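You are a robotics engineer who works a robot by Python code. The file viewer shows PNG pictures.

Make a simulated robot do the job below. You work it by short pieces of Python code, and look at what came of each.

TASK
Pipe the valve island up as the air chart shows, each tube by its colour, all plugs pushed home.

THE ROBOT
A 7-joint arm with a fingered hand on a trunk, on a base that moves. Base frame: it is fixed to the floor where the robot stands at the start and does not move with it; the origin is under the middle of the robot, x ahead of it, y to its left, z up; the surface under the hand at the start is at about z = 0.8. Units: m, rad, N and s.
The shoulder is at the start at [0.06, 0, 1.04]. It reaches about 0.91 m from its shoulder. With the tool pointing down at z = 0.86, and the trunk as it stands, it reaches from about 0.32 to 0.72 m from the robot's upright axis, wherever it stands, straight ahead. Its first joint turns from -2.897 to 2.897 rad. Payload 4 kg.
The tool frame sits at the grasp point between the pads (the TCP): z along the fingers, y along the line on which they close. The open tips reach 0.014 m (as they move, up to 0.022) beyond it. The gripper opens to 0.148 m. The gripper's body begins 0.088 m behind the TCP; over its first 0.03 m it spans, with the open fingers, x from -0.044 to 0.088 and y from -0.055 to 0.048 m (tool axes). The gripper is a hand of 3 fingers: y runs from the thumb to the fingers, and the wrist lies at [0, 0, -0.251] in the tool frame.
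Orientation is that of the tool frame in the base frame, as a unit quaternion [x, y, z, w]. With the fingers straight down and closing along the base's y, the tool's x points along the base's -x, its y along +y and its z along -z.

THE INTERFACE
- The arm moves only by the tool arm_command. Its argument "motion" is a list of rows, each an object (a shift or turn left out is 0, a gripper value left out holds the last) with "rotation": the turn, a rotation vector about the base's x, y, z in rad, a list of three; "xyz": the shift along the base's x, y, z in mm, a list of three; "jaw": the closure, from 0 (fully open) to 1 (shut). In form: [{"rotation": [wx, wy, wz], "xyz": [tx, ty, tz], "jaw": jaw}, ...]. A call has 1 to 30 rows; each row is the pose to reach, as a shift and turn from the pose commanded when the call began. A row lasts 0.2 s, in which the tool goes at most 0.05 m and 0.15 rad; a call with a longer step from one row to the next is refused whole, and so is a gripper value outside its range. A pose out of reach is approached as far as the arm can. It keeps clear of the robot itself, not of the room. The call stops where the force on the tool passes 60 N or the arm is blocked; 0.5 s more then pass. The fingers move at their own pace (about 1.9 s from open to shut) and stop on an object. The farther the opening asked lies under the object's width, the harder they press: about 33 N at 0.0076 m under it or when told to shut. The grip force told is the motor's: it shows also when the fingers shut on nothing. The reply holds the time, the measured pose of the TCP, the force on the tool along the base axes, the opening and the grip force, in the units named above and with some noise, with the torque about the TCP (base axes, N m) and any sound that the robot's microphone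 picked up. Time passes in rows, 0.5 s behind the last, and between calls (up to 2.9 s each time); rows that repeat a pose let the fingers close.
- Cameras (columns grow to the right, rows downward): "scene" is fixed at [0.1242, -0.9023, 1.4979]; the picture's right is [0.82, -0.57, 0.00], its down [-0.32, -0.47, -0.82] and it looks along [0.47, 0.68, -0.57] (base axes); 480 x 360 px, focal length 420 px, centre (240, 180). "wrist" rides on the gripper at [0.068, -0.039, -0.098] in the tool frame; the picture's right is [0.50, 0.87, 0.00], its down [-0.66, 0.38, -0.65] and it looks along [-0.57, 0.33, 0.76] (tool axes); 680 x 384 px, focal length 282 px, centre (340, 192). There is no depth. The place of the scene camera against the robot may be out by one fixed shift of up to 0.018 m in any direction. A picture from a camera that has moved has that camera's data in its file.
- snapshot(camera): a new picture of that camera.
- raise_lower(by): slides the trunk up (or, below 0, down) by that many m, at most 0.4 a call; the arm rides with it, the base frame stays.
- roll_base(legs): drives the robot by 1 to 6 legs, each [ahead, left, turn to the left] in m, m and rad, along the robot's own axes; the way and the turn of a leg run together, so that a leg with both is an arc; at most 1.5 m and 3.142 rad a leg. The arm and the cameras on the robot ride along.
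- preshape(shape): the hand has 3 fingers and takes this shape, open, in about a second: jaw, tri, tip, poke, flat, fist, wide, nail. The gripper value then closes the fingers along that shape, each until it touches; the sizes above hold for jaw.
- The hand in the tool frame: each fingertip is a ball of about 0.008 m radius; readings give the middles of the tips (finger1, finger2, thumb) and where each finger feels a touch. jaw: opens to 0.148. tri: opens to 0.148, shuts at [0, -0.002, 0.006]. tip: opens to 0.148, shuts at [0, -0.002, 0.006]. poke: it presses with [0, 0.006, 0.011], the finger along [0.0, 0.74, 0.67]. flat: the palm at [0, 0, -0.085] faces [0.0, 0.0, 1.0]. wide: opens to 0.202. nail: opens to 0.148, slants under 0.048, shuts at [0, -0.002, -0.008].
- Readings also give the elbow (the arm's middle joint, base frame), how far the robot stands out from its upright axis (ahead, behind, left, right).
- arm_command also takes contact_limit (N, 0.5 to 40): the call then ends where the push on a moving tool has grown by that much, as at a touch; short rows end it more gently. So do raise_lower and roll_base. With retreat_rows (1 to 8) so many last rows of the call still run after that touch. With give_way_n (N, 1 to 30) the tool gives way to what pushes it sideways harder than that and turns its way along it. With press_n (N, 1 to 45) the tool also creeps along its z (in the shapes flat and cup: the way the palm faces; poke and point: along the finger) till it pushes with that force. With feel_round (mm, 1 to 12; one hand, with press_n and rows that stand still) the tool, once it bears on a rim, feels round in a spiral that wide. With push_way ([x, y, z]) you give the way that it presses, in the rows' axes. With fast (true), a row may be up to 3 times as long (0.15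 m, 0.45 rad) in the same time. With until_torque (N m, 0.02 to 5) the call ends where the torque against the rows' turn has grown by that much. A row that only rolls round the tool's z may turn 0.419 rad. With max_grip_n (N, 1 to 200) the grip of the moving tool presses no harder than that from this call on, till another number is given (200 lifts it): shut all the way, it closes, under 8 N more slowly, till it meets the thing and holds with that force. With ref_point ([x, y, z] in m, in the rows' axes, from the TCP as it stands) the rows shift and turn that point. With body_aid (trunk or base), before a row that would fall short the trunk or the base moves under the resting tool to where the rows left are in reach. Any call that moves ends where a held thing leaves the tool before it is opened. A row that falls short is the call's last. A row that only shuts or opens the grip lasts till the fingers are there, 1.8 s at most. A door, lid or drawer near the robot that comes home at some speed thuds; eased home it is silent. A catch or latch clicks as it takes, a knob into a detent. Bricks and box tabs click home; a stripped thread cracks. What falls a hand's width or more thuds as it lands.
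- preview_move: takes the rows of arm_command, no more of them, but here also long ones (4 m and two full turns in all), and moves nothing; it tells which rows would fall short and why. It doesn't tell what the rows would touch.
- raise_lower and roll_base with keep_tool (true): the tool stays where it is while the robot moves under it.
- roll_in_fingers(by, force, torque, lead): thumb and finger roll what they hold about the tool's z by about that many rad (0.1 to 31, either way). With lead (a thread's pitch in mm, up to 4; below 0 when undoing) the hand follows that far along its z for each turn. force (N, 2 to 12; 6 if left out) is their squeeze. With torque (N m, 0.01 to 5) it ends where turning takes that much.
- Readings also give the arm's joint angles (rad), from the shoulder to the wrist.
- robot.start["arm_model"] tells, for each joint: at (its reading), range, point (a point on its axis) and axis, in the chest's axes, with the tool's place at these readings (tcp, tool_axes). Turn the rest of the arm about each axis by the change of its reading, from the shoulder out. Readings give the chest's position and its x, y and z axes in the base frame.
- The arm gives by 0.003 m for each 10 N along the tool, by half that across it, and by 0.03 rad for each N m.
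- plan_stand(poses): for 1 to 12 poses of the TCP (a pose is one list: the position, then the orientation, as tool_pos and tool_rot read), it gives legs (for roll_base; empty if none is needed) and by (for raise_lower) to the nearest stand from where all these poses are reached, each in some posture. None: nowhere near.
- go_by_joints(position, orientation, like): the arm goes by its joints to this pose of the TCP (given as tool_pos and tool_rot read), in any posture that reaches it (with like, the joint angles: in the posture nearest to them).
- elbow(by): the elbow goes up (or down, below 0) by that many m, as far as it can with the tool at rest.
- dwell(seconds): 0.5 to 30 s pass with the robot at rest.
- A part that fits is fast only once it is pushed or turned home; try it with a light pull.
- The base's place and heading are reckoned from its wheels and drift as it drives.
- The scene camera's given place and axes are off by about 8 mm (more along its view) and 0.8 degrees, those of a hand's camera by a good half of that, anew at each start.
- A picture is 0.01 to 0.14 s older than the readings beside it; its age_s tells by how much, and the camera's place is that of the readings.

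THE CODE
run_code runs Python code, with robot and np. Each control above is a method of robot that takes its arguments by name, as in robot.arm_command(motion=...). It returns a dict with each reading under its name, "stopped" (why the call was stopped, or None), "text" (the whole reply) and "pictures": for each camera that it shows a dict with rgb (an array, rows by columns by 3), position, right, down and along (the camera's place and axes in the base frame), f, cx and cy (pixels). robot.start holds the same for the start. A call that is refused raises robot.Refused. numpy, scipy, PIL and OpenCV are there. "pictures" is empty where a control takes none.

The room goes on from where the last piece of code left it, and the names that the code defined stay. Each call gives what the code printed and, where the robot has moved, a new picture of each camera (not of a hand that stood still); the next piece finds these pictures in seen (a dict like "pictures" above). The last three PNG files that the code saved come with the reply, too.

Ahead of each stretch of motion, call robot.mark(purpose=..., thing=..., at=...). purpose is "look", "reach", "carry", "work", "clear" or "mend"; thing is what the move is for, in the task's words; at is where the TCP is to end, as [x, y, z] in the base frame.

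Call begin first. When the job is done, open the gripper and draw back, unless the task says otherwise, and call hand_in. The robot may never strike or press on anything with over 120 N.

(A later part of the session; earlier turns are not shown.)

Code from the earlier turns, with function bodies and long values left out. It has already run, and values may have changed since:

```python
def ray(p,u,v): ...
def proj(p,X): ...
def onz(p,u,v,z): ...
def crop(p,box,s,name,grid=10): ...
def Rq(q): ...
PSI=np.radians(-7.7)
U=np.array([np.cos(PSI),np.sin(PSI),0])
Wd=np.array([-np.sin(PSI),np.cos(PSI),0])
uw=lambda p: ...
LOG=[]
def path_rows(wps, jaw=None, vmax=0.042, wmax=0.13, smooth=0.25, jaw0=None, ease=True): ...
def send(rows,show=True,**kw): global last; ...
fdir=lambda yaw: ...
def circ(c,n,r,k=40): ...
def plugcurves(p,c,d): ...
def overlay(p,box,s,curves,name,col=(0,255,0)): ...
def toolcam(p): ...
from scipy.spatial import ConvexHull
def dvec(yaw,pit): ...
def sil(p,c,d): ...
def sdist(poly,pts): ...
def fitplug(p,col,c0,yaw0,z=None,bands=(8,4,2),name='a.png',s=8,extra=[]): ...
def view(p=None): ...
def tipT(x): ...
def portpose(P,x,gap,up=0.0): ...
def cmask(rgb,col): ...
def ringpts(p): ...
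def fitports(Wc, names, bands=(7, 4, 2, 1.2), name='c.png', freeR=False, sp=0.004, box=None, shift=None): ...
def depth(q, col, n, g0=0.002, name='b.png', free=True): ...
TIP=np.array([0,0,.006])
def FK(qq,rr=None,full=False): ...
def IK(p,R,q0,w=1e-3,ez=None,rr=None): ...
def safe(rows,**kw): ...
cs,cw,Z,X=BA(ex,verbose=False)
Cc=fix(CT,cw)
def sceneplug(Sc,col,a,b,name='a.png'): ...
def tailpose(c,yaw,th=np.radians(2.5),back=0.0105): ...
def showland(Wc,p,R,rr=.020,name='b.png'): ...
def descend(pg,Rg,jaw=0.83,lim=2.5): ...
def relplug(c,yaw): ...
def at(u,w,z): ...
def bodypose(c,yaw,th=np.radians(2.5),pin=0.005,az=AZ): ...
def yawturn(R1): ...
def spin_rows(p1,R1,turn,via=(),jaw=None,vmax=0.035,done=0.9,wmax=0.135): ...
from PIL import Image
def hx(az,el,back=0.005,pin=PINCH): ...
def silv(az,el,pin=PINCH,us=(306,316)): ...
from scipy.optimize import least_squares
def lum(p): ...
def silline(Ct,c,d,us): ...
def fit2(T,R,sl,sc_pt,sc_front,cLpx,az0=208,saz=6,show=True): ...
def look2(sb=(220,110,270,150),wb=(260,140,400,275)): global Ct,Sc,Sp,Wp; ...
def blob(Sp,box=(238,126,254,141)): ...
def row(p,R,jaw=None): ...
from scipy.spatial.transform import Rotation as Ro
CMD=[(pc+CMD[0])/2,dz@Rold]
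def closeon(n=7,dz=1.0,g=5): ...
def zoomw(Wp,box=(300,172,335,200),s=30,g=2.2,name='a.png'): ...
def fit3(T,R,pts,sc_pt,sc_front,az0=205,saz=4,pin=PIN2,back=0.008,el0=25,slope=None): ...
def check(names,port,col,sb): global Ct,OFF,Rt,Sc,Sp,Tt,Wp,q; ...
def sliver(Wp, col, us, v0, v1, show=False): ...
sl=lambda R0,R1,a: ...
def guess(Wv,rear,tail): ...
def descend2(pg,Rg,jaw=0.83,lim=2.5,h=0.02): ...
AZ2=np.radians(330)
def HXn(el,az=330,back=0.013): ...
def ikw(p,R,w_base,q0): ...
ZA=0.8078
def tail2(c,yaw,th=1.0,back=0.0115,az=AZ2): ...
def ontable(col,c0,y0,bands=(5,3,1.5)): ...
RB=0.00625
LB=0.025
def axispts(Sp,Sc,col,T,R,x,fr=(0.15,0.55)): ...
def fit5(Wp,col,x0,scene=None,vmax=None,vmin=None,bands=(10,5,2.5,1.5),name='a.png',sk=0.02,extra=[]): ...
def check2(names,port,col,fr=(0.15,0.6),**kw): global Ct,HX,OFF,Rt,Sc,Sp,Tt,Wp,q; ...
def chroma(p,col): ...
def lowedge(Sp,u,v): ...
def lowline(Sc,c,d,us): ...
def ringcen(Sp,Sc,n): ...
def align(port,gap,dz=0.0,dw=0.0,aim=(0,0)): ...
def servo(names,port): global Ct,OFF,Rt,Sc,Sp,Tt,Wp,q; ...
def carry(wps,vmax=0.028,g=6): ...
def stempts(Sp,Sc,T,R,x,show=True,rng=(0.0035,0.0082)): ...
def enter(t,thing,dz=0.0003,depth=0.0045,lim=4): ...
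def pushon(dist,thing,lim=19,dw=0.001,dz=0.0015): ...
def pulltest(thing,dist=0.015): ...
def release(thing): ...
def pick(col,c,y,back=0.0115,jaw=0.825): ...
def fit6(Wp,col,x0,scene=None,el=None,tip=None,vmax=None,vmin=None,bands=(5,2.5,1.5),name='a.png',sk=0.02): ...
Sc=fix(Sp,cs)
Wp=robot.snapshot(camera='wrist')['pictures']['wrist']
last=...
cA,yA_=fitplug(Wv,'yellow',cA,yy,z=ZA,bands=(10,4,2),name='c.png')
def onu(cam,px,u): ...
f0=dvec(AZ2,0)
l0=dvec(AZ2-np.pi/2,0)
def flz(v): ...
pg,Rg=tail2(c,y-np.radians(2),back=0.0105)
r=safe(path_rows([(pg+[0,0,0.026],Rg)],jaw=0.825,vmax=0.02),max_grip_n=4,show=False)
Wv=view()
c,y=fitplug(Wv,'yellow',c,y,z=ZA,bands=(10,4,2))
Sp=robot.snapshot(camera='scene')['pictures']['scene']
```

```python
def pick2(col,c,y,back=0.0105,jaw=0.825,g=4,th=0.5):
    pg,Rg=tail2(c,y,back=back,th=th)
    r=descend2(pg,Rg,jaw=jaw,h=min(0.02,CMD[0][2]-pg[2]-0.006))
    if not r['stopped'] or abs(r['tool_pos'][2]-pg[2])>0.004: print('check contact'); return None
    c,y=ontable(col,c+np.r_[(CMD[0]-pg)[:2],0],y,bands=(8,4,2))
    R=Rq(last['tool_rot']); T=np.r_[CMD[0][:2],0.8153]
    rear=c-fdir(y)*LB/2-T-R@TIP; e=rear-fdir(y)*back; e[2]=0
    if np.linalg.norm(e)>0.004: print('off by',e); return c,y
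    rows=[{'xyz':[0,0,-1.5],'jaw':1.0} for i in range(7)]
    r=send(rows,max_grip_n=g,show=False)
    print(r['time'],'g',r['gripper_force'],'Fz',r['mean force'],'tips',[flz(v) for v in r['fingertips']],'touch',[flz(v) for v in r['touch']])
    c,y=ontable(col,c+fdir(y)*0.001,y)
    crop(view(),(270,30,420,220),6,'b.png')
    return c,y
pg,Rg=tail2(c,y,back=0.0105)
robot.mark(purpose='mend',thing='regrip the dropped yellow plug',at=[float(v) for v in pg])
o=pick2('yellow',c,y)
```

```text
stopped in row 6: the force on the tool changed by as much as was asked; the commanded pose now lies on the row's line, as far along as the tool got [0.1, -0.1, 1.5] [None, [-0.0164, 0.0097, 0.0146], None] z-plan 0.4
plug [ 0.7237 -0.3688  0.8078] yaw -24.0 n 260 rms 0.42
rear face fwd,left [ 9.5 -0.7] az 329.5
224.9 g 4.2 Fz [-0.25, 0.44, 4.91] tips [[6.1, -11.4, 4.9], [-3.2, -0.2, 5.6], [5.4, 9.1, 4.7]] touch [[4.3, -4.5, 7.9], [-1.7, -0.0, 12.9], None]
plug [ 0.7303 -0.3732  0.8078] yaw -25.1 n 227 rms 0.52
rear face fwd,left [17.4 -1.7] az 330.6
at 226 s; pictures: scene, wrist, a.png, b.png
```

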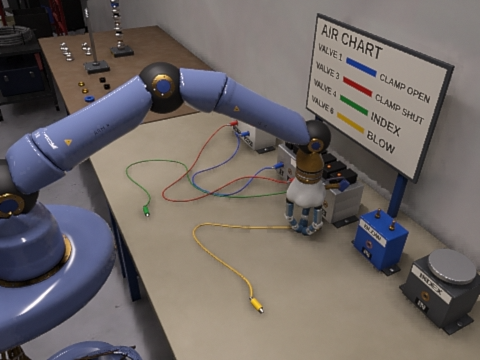

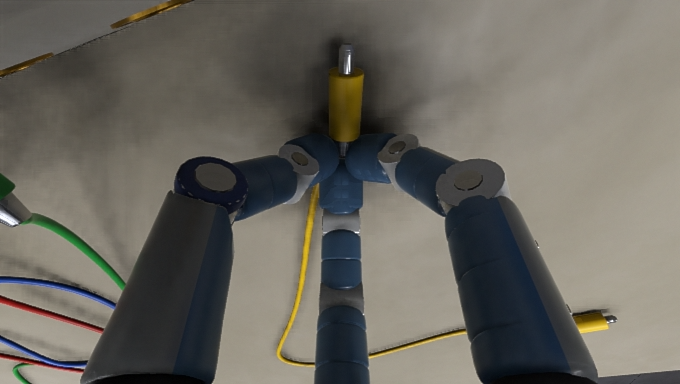

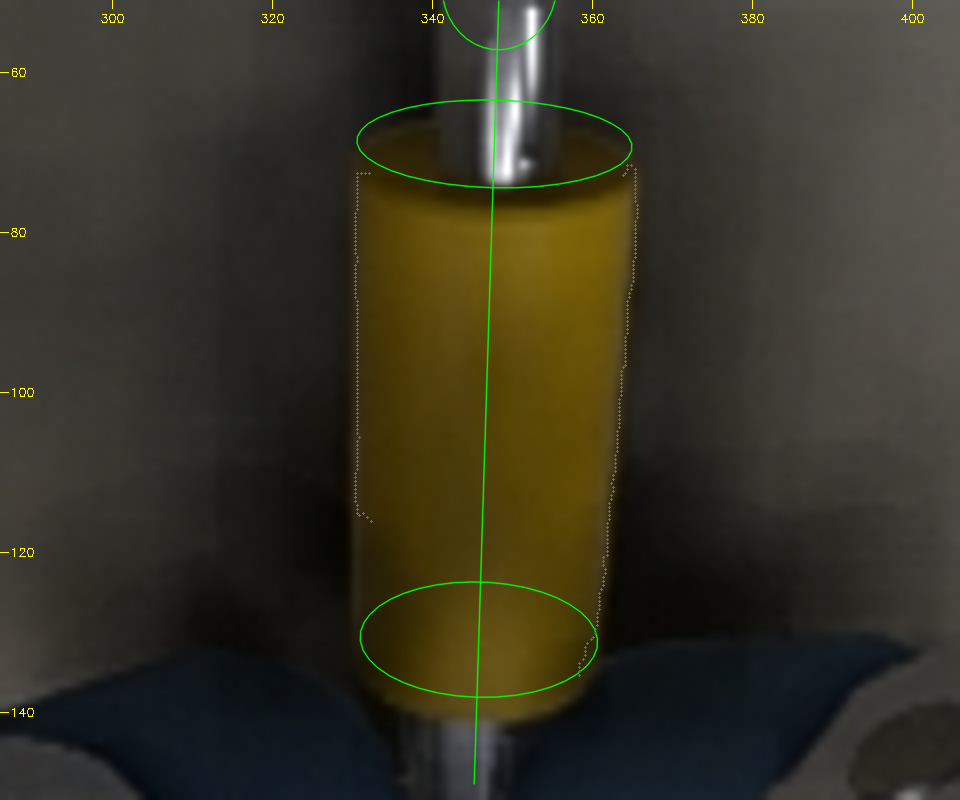

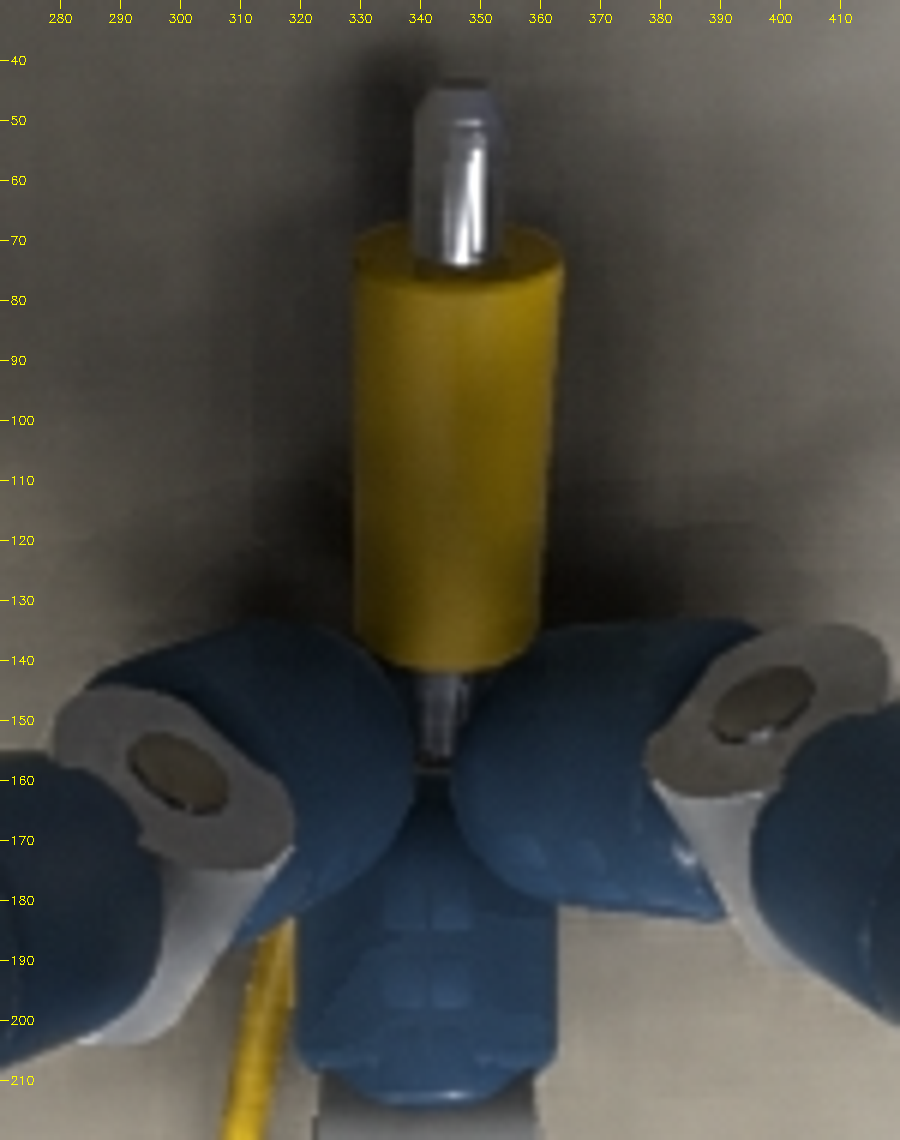

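```python
p0,R0=CMD[0].copy(),CMD[1].copy(); fw=fdir(np.radians(-25)); lf=np.array([-fw[1],fw[0],0])
p1=p0+fw*0.0045-lf*0.0005
robot.mark(purpose='mend',thing='regrip the dropped yellow plug',at=[float(v) for v in p1])
rows=[row(p0+[0,0,0.002],R0,0.88),row(p0+fw*0.002+[0,0,0.0025],R0,0.87),row(p1+[0,0,0.002],R0,0.87),row(p1+[0,0,0.0003],R0,0.9),row(p1+[0,0,0.0003],R0,0.965),row(p1+[0,0,0.0003],R0,0.965),row(p1+[0,0,0.0003],R0,0.965)]
r=safe(rows,max_grip_n=5,show=False)
print(r['time'],r['stopped'],'w',r['width'],'g',r['gripper_force'],'Fz',r.get('mean force'),'tips',[flz(v) for v in r['fingertips']],'touch',[flz(v) for v in r['touch']])
c,y=ontable('yellow',o[0]-fw*0.001,o[1]); crop(view(),(270,30,420,220),6,'b.png')
```

```text
227.9 None w 0.0081 g 4.9 Fz [0.27, -0.1, 1.76] tips [[5.0, -9.5, 5.3], [-5.5, -0.1, 2.8], [5.4, 9.1, 4.7]] touch [[4.8, -3.7, 6.4], None, [4.8, 6.8, 10.3]]
plug [ 0.7293 -0.372   0.8078] yaw -25.4 n 211 rms 0.56
rear face fwd,left [11.4 -0.4] az 330.9
at 228 s; pictures: scene, wrist, a.png, b.png
```

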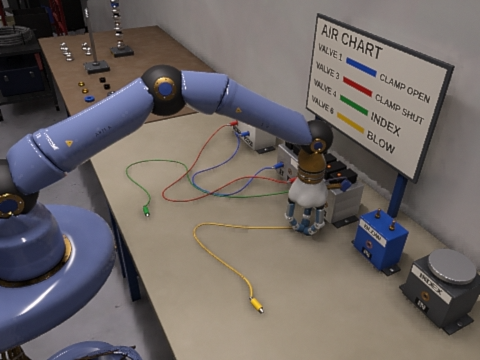

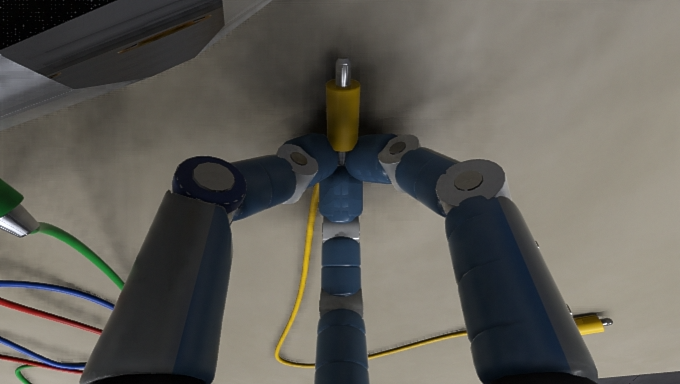

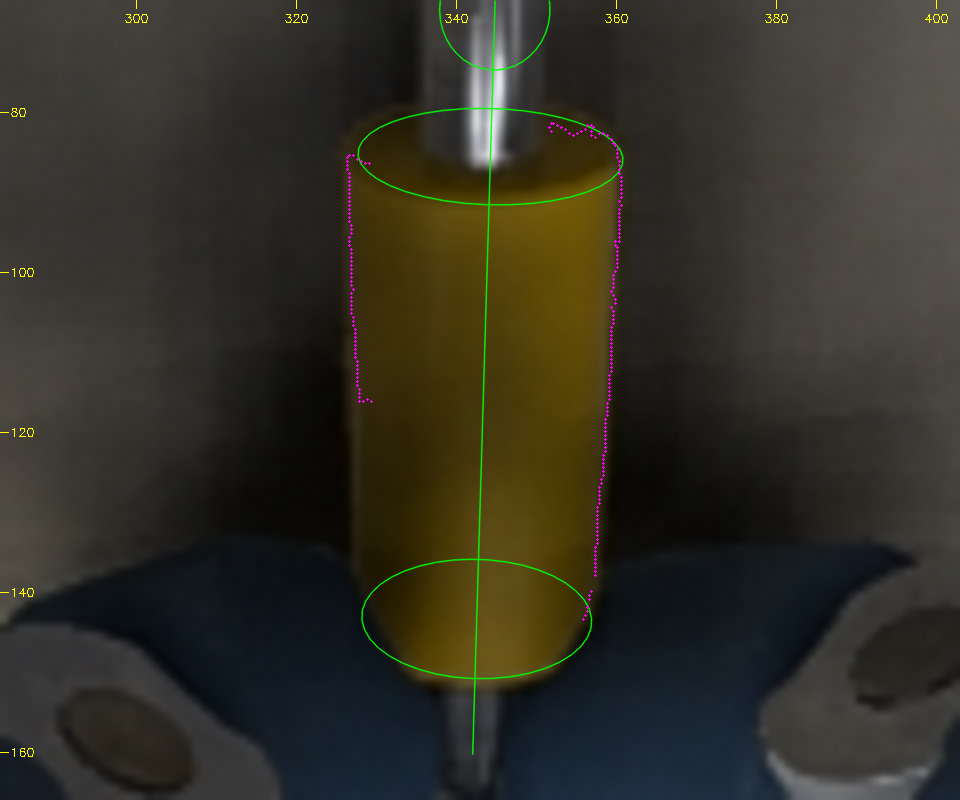

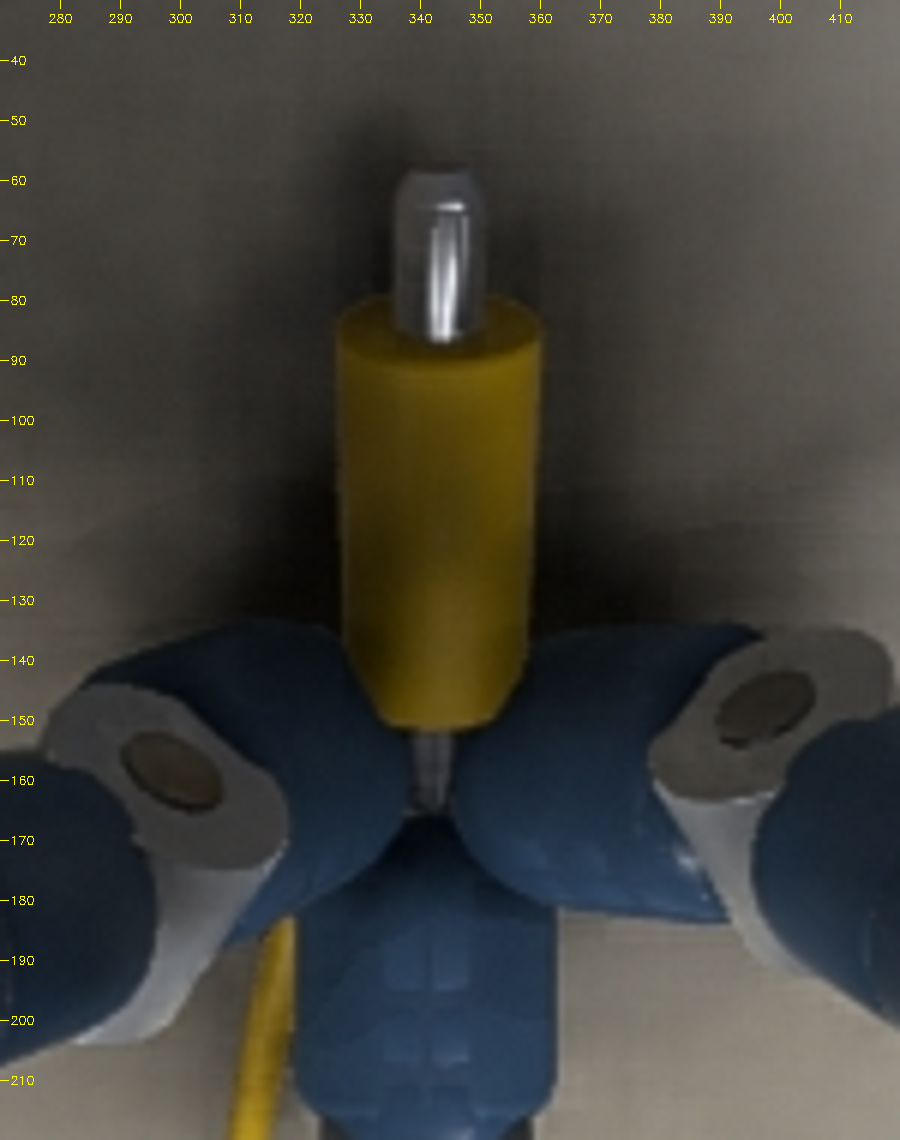

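```python
def carry2(wps,jaw,vmax=0.028,g=5):
    p0,R0=CMD
    pre=[row(p0+[0,0,0.003],R0,jaw),row(p0+[0,0,0.009],R0,jaw)]
    CMD[0]=p0+[0,0,0.009]
    rows=path_rows(wps,jaw=jaw,vmax=vmax); CMD[0]=p0
    for r_ in rows: r_['xyz'][2]+=9.0
    r=safe(pre+rows,max_grip_n=g,show=False)
    print(len(rows)+2,r['time'],r['stopped'],'w',r['width'],'g',r['gripper_force'],'F',r['ft_force'],'tips',[flz(v) for v in r['fingertips']],'touch',[flz(v) for v in (r.get('touch') or [])],r['joint angles'])
    return r
JAW=0.965
HX=HXn(16,330,0.0112)
pv,Rv=portpose(X['v6'],HX,0.018); pv=pv+[0,0,0.003]
p0,R0=CMD[0].copy(),CMD[1].copy()
robot.mark(purpose='carry',thing='yellow plug to valve 6',at=[float(v) for v in pv])
r=carry2([(p0+[0,0,0.028]-U*0.003,sl(R0,Rv,0.3)),(pv,Rv)],JAW,vmax=0.016)
look2((295,185,345,225),(270,10,410,175))
```

```text
7 229.8 None w 0.0081 g 5.4 F [-0.4, -0.3, -0.1] tips [[4.6, -9.9, 5.2], [-5.5, -0.1, 2.8], [5.4, 9.1, 4.7]] touch [[4.9, -4.2, 6.0], None, [5.3, 2.2, 7.2]] [-0.079, 0.808, -0.452, 1.433, 0.564, 0.747, 1.524]
at 230 s; pictures: scene, wrist, a.png, b.png
```

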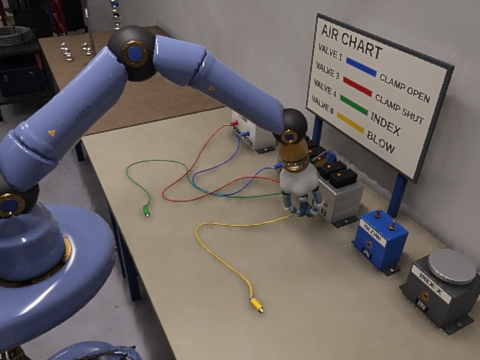

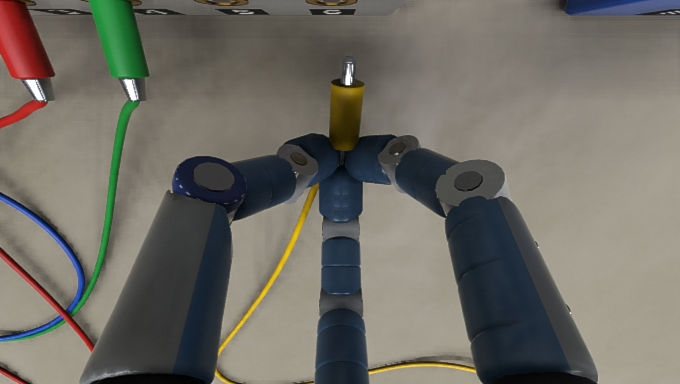

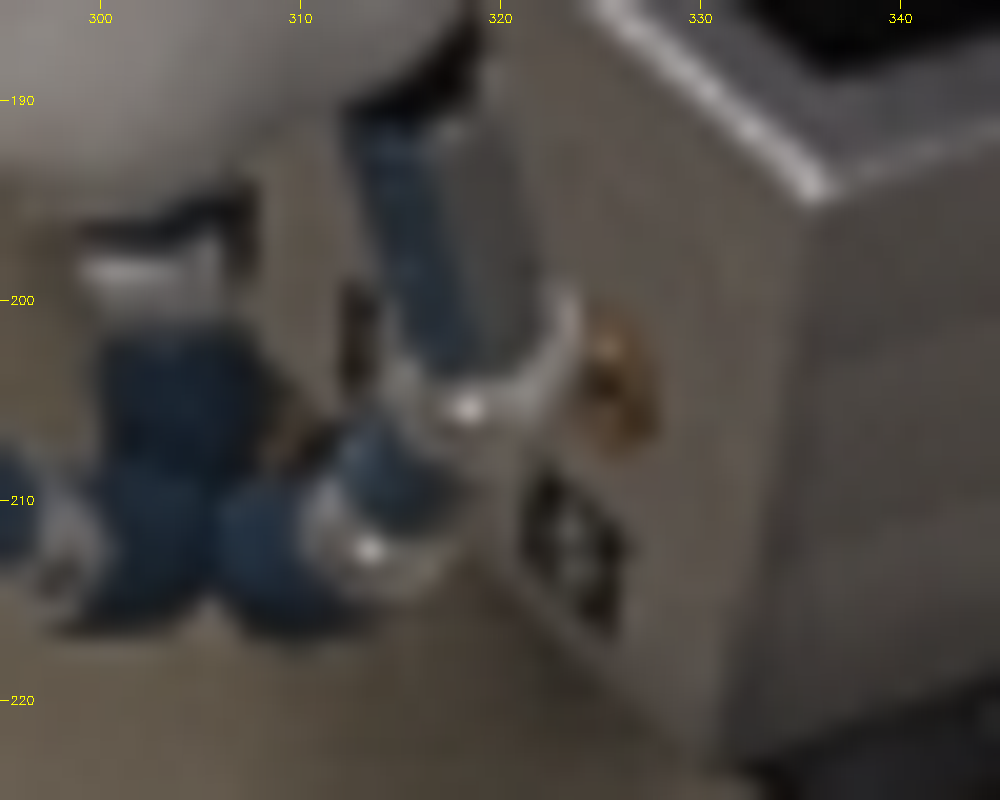

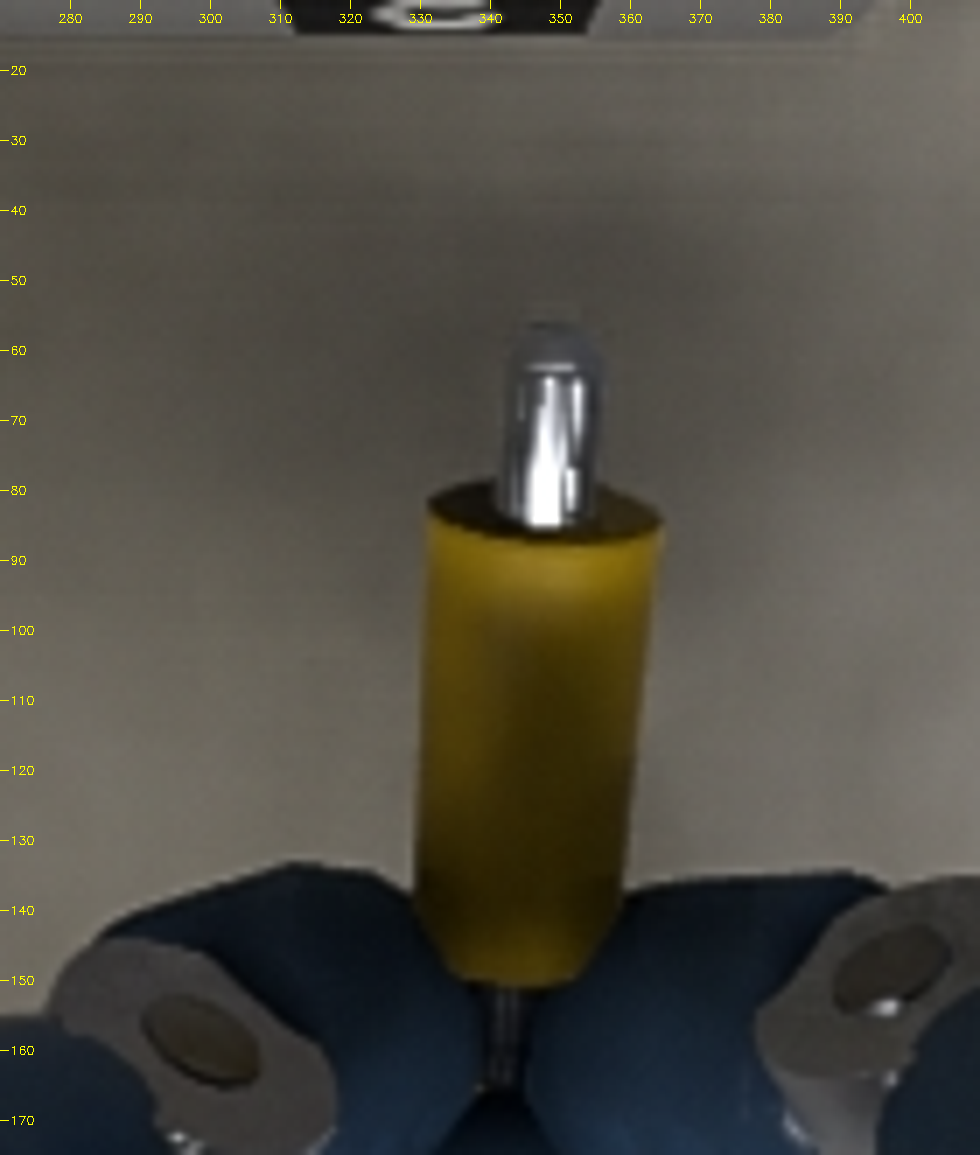

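```python
for L in LOG[-4:]: print(L['time'],L['tool_pos'],L['ft_force'])
print(CMD[0])
def fit7(Wp,x0,rim=[],sides=[],rear=[],tip=None,zr=(0.0082,0.0004),el=(4,1.0),name='a.png'):
    # hand-picked points: on the front rim, on the side edges, on the rear rim; priors on the rear's height and on the droop
    Ct=toolcam(Wp); C=Ct['position']
    def near(curve,pts):
        a=proj(Ct,curve); return np.array([np.min(np.linalg.norm(a-p_,axis=1)) for p_ in pts])
    def f(x):
        c=C+(x[:3]-C)/x[5]; d=dvec(x[3],x[4]); o=[]
        if len(rim): o.append(sdist((lambda a:a[ConvexHull(a).vertices])(proj(Ct,circ(c+d*LB/2,d,RB,90))),np.array(rim,float))/0.4)
        if len(sides)+len(rear): o.append(sdist(sil(Ct,c,d),np.array(list(sides)+list(rear),float))/0.4)
        if tip is not None: o.append((proj(Ct,c+d*(LB/2+0.0094))-tip)/np.array([0.4,1.5]))
        o.append([(x[5]-1.015)/0.012,((x[:3]-d*LB/2)[2]-zr[0])/zr[1],(np.degrees(x[4])-el[0])/el[1]])
        return np.concatenate(o)
    s=least_squares(f,np.r_[x0[:5],1.015],x_scale=[1e-3,1e-3,1e-3,.05,.05,.01]); x=s.x
    d=dvec(x[3],x[4]); print('rear',flz(x[:3]-d*LB/2),'tip',flz(tipT(x[:5])),'az,el',np.round(np.degrees(x[3:5]),1),'k',round(x[5],3),'cost',round(s.cost,1))
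    overlay(Ct,(300,40,390,170),8,plugcurves(Ct,x[:3],d),name)
    return x[:5]
HX=fit7(Wp,HXn(4,333,0.011),rim=[(331,83),(364.8,85),(337,86.3),(347,87.7),(357,87.4),(338,78.9),(358,80.3)],sides=[(330.4,100),(329.7,120),(329.2,135),(363.2,100),(360.9,120),(359.3,135)],rear=[(343,151.1),(336,150.2),(350,150.6)],tip=np.array([349.5,56]))
OFF=np.zeros(3)
q,Tt,Rt=fitports(view(Wp),['v5','v6'],shift=-Wd*0.003); OFF=CMD[0]-Tt; print(uw(OFF))
print('tip-port',np.round(uw(Tt+Rt@tipT(HX)-X['v6'])*1000,1),uw(Rt@dvec(HX[3],HX[4])))
```

```text
223.1 [0.7038, -0.3591, 0.8157] [0.1, -0.1, 1.5]
224.9 [0.7035, -0.3587, 0.8155] [-0.4, 0.6, 4.2]
227.9 [0.7065, -0.3608, 0.8137] [1.0, -0.6, 1.9]
229.8 [0.7122, -0.3498, 0.8578] [-0.4, -0.3, -0.1]
[ 0.7138 -0.3501  0.8594]
rear [11.0, -0.9, 7.9] tip [44.8, -2.6, 11.0] az,el [332.9   5.3] k 1.043 cost 6.8
cam shift uwz [-0.2 -4.  -0.9] turn [ 0.01  0.04 -0.36] R 9.3 sd [0.5 0.5 0.8] n {'v5': 141, 'v6': 125} cost 12.1
[0.0006 0.0038 0.0008]
tip-port [-19.6  -6.5   9.3] [ 0.982  -0.0517  0.1817]
at 230 s; pictures: a.png, c.png
```

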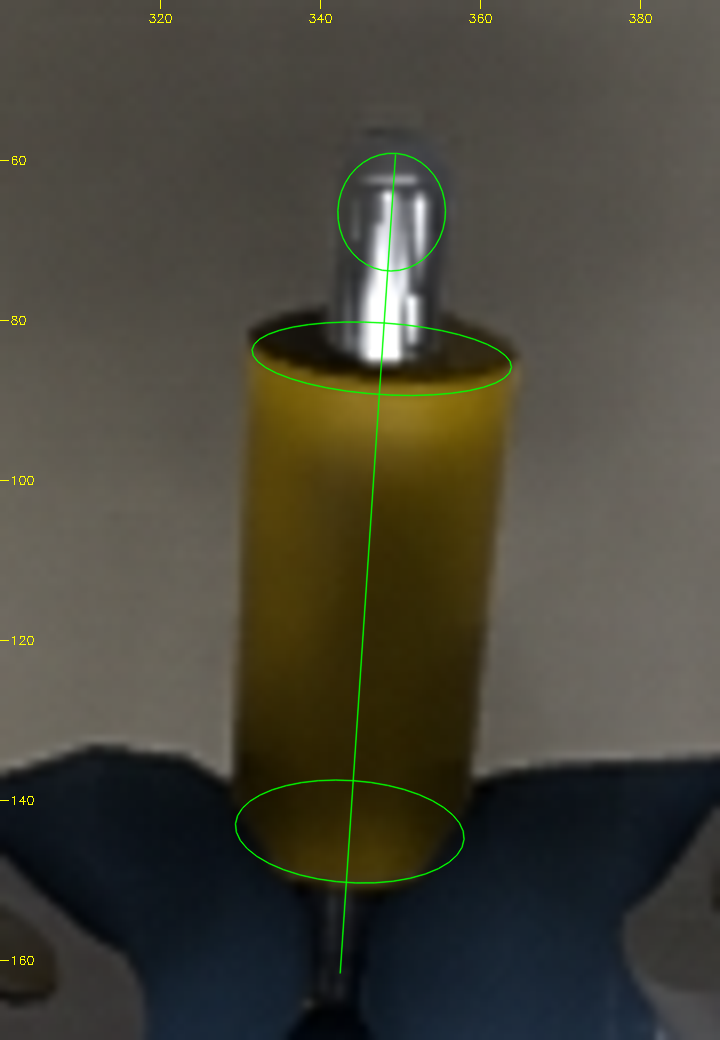

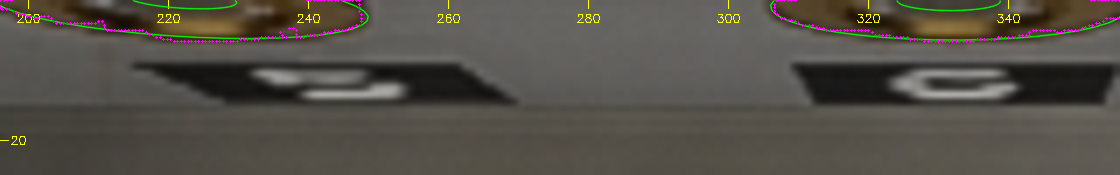

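```python
p1,R1=align('v6',0.011,dz=0.0004,aim=(0,8.5))
robot.mark(purpose='carry',thing='yellow plug to valve 6',at=[float(v) for v in p1])
r=safe(path_rows([(p1,R1)],vmax=0.008),show=False); print(r['time'],r['stopped'],r['gripper_force'],r['tool_pos'],CMD[0])
t=servo(['v5','v6'],'v6')
crop(Wp,(300,10,390,170),7,'c.png')
```

```text
230.6 None 5.5 [0.7214, -0.3477, 0.8497] [ 0.7227 -0.3471  0.8521]
cam shift uwz [-0.6  0.2 -1.8] turn [-0.05 -0.51 -0.24] R 9.3 sd [0.4 0.6 1.7] n {'v5': 222, 'v6': 212} cost 17.7
tip-port uwz mm [-11.   -0.1  -1.3] dir [0.988 0.001 0.156] OFF [0.6 4.  2.8]
at 231 s; pictures: scene, wrist, a.png, b.png, c.png
```

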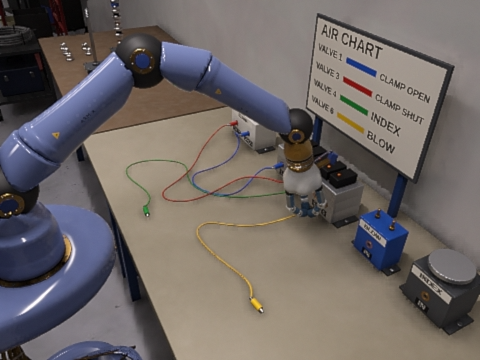

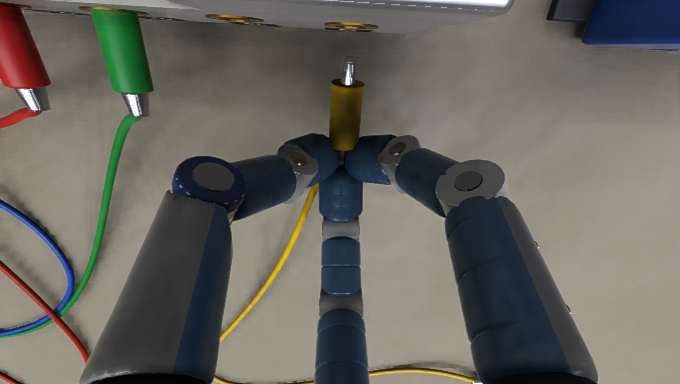

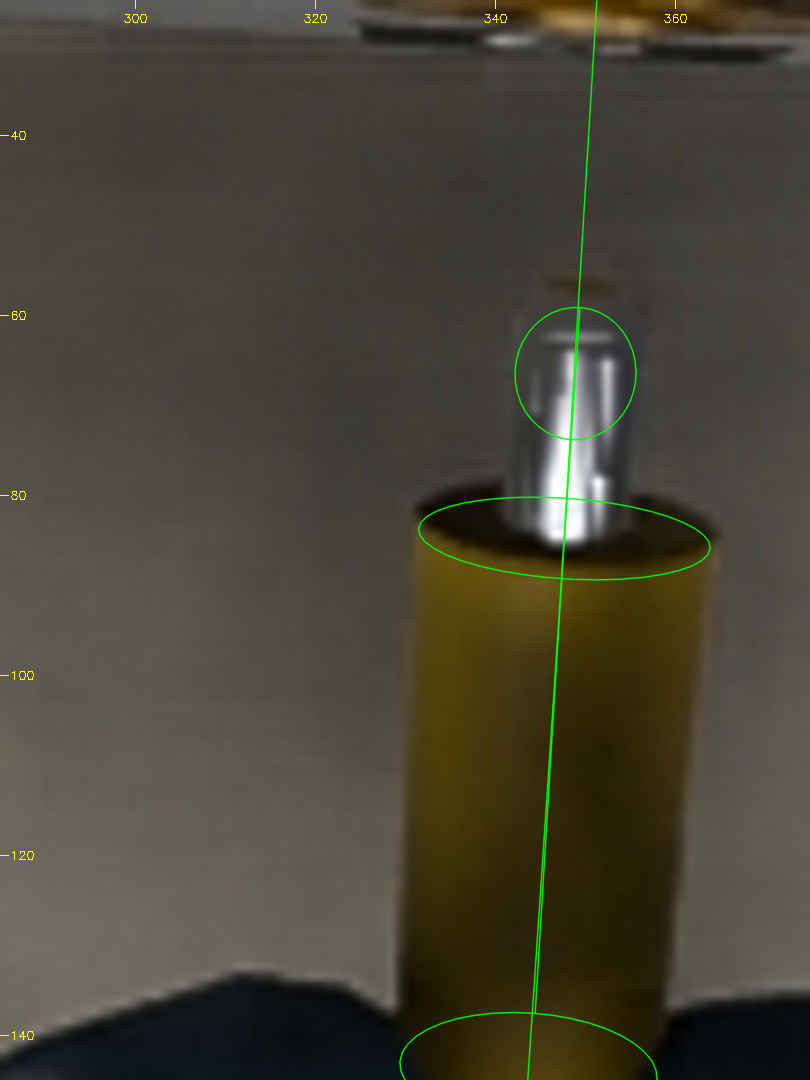

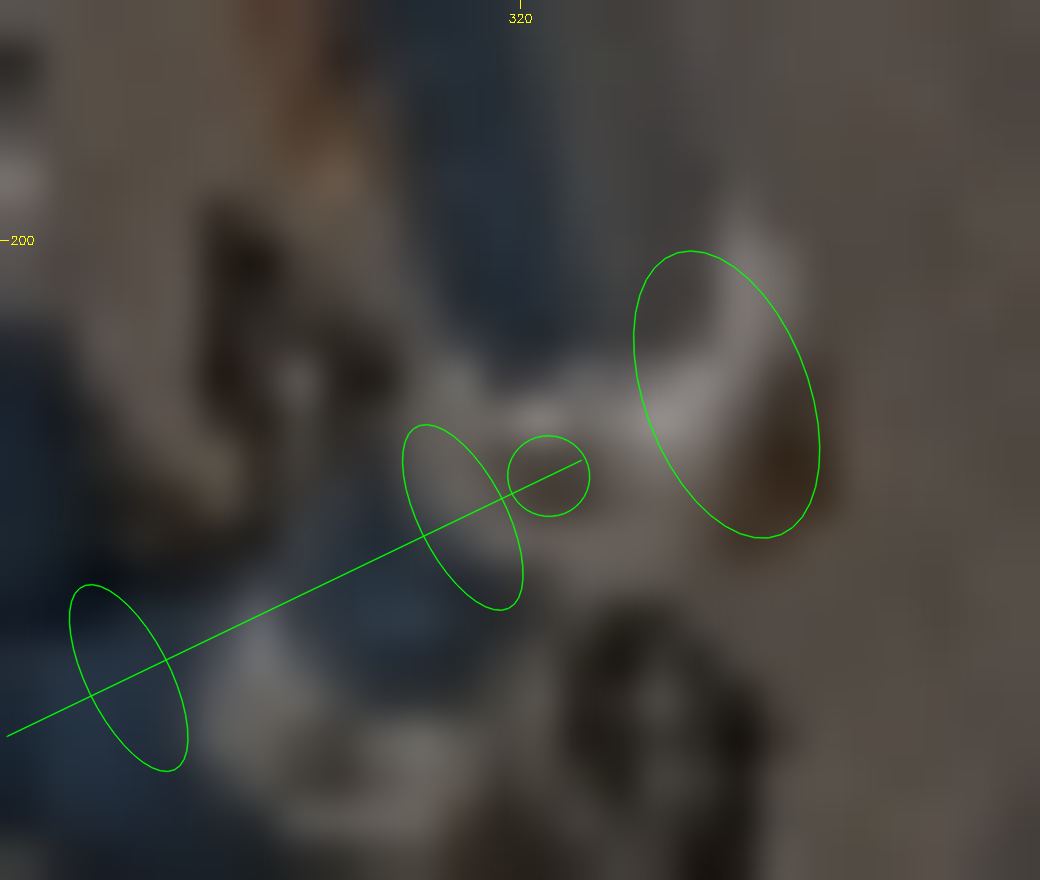

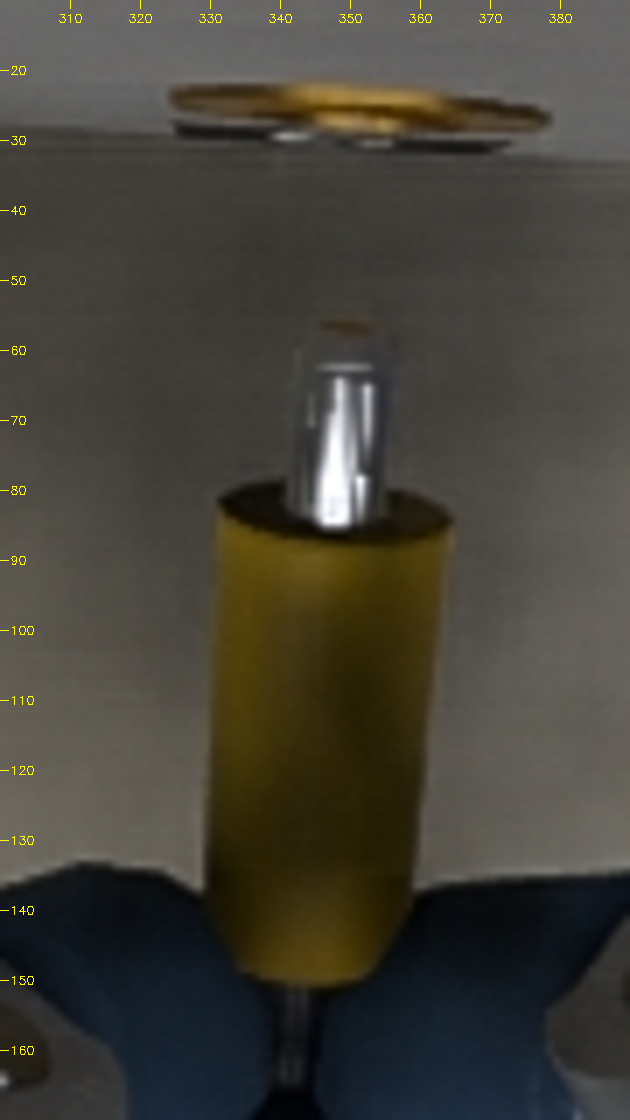

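```python
OFF=OFF-np.array([0,0,0.0004])
pa,R1=align('v6',0.004,dz=0.0003,aim=(0,4.5))
p1=pa+U*(0.004+0.0035)
robot.mark(purpose='work',thing='push yellow plug into valve 6',at=[float(v) for v in p1])
rows=path_rows([(pa,R1)],vmax=0.004,ease=False)
rows+=[row(pa+U*s,R1) for s in (0.0025,0.005,0.0075)]
r=safe(rows,contact_limit=4,show=False); print(r['time'],r['stopped'],r['gripper_force'],np.round(uw(np.array(r['ft_force'])),1),r['tool_pos'],CMD[0])
Wp=robot.snapshot(camera='wrist')['pictures']['wrist']; Sp=robot.snapshot(camera='scene')['pictures']['scene']
crop(Wp,(285,25,395,205),6,'b.png'); crop(Sp,(305,190,340,220),28,'c.png')
```

```text
232.2 None 4.7 [-2.9 -0.7  0.7] [0.734, -0.3493, 0.8554] [ 0.7372 -0.3489  0.8568]
at 232 s; pictures: scene, wrist, b.png, c.png
```

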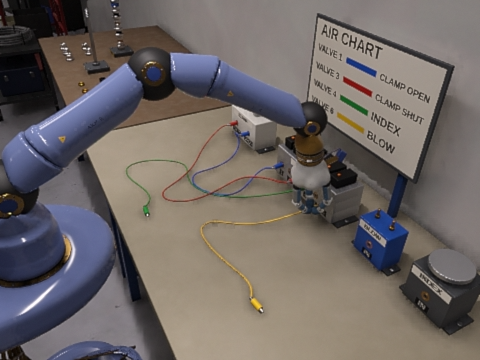

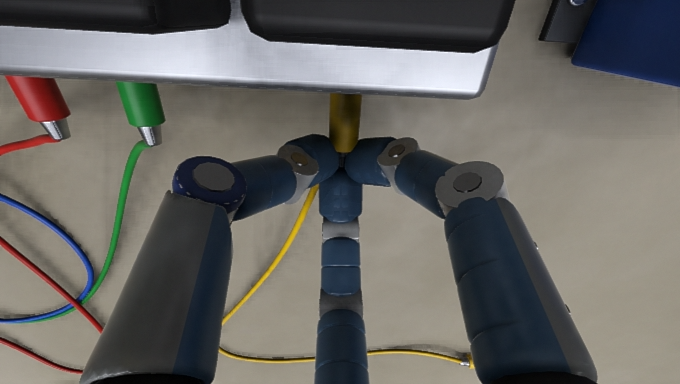

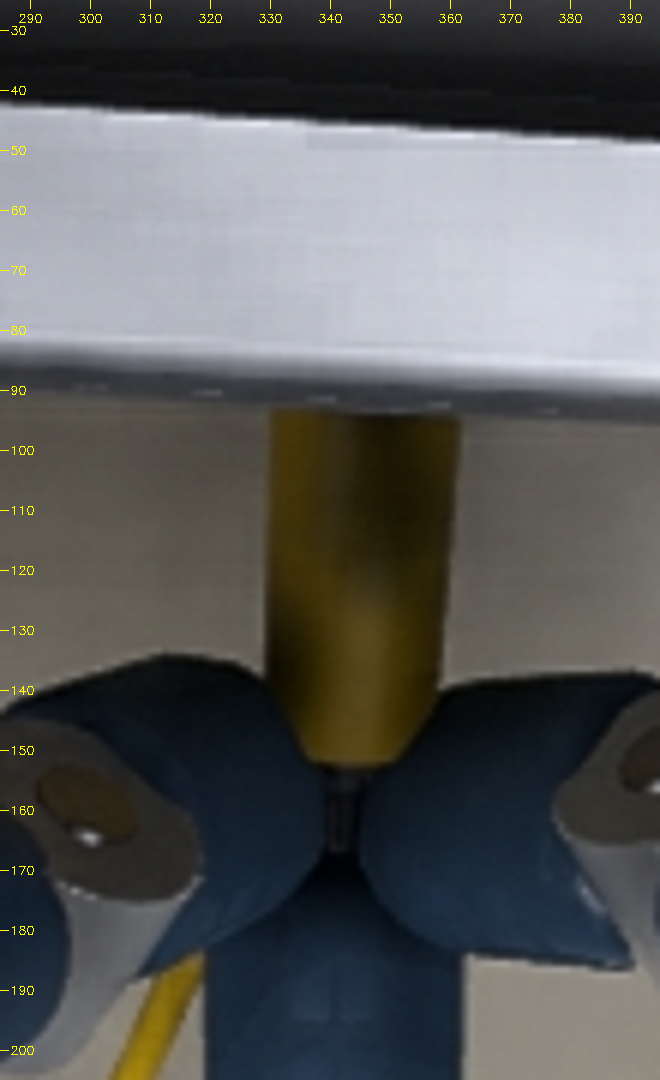

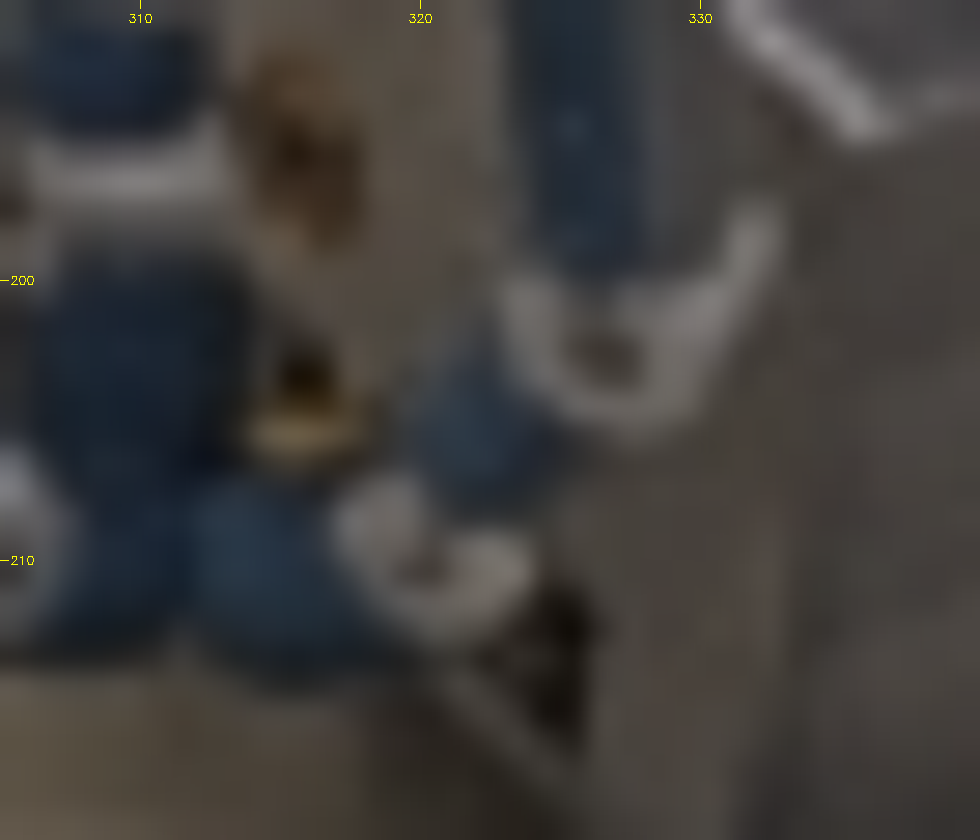

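```python
def pushon2(dist,thing,lim=21,dw=0.002,dz=0.003,jaw=1.0,g=6,tilt=2.0):
    p0,R0=CMD
    R1=Ro.from_rotvec(-Wd*np.radians(tilt)).as_matrix()@R0
    pm=p0+U*0.003+Wd*dw*0.25+[0,0,dz*0.75]; p1=p0+U*dist+Wd*dw+[0,0,dz]
    robot.mark(purpose='work',thing=thing,at=[float(v) for v in p1])
    r=safe(path_rows([(pm,sl(R0,R1,0.6)),(p1,R1)],jaw=jaw,vmax=0.003,ease=False),contact_limit=lim,max_grip_n=g,show=False)
    print(r['time'],r['stopped'],'| heard',r.get('heard'),'| F uwz',np.round(uw(np.array(r['ft_force'])),1),'grip',r['gripper_force'],[flz(v) for v in (r.get('touch') or [])])
    Wp=robot.snapshot(camera='wrist')['pictures']['wrist']; crop(Wp,(285,25,395,205),6,'b.png')
    return r
# check the sense of the tilt: the tool's z must lean further forward
print(uw(CMD[1][:,2]),uw((Ro.from_rotvec(-Wd*np.radians(2)).as_matrix()@CMD[1])[:,2]))
r=pushon2(0.016,'push yellow plug home in valve 6',lim=19)
```

```text
[ 0.1644  0.0058 -0.9864] [ 0.1988  0.0058 -0.98  ]
233.7 None | heard snap | F uwz [-20.3   3.6   0.4] grip 5.3 [[0.5, -5.1, 8.5], [-3.9, -0.2, 5.9], [6.6, 3.1, 6.5]]
at 234 s; pictures: scene, wrist, b.png
```

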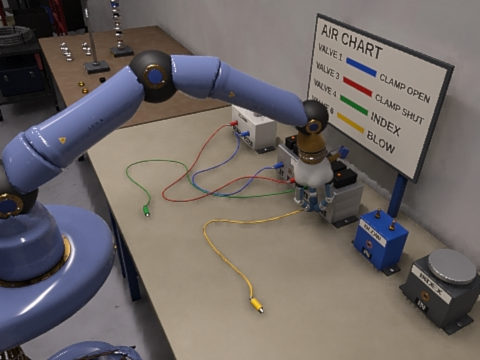

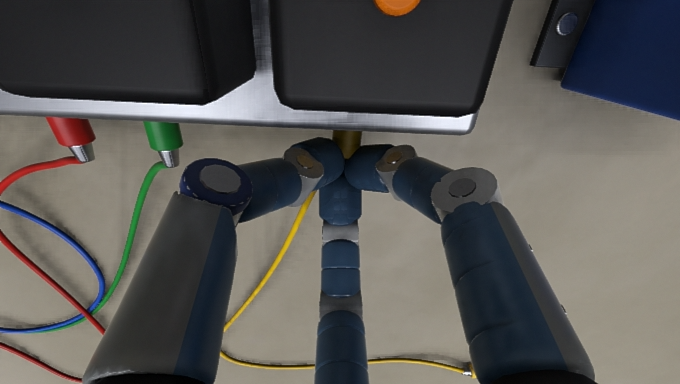

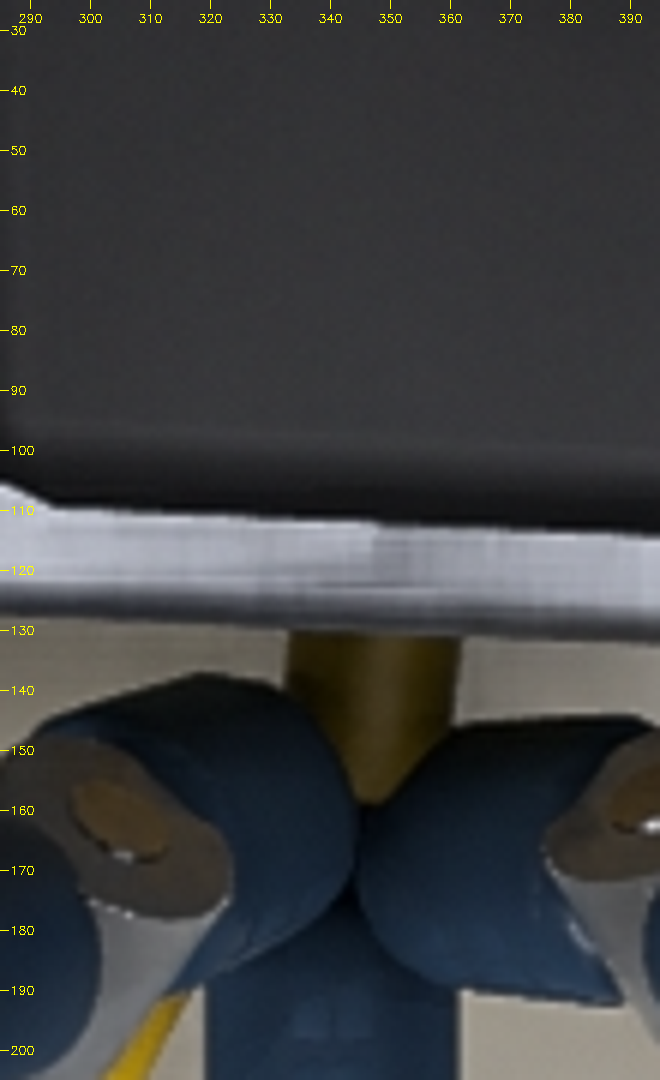

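```python
r=pulltest('yellow plug in valve 6',dist=0.014)
```

```text
234.7 None | heard None | F uwz [ 1.4 -2.3  2. ] grip 4.7
at 235 s; pictures: scene, wrist, b.png
```

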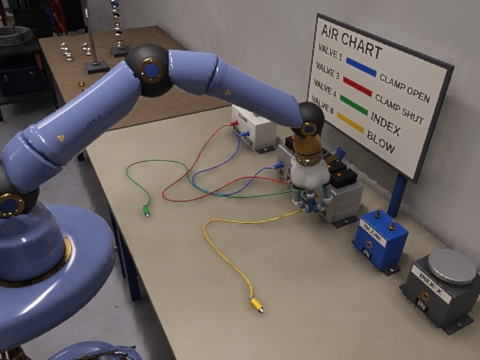

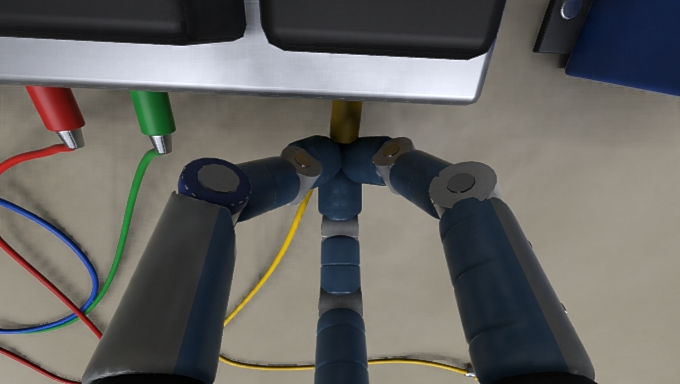

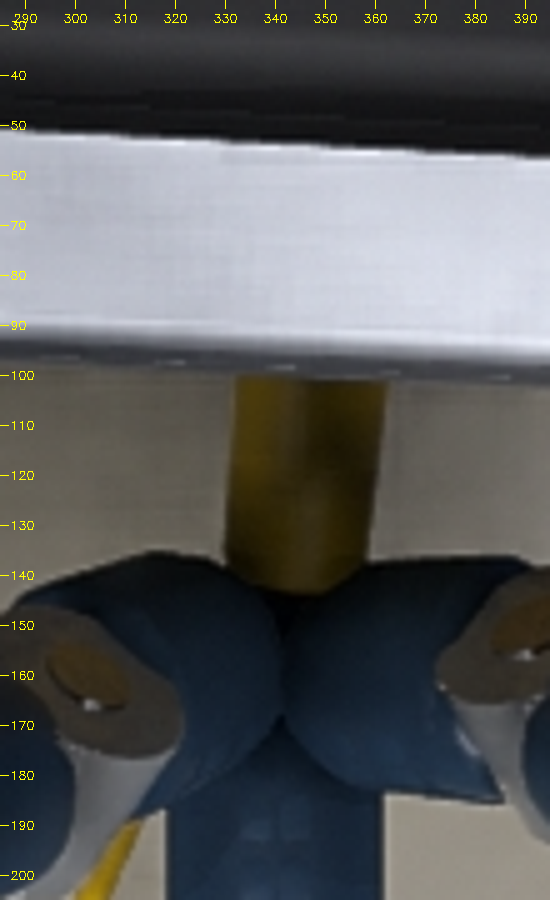

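```python
r=release('yellow plug in valve 6'); print(r['stopped'],r['ft_force'])
Wq=view()
pg,Rg=tail2(cA,yA_,back=0.0105); ph=pg+[0,0,0.028]
robot.mark(purpose='reach',thing='second yellow plug (for blow)',at=[float(v) for v in ph])
p0,R0=CMD[0].copy(),CMD[1].copy()
r=safe(path_rows([(p0-U*0.045+[0,0,0.003]-Wd*0.01,sl(R0,Rg,0.15)),(ph,Rg)],jaw=0.825,vmax=0.035),show=False); print(r['time'],r['stopped'],r['joint angles'])
Wv=view(); c,y=fitplug(Wv,'yellow',cA,yA_,z=ZA,bands=(10,4,2)); showland(Wv,*tail2(c,y,back=0.0105))
Image.fromarray(Wq['rgb']).save('c.png')
```

```text
None [-0.2, 0.5, 0.7]
238.9 None [-0.068, 0.721, -0.855, 1.871, 0.693, 0.867, 2.412]
plug [ 0.4756 -0.4772  0.8078] yaw -89.3 n 258 rms 0.68
at 239 s; pictures: scene, wrist, a.png, b.png, c.png
```

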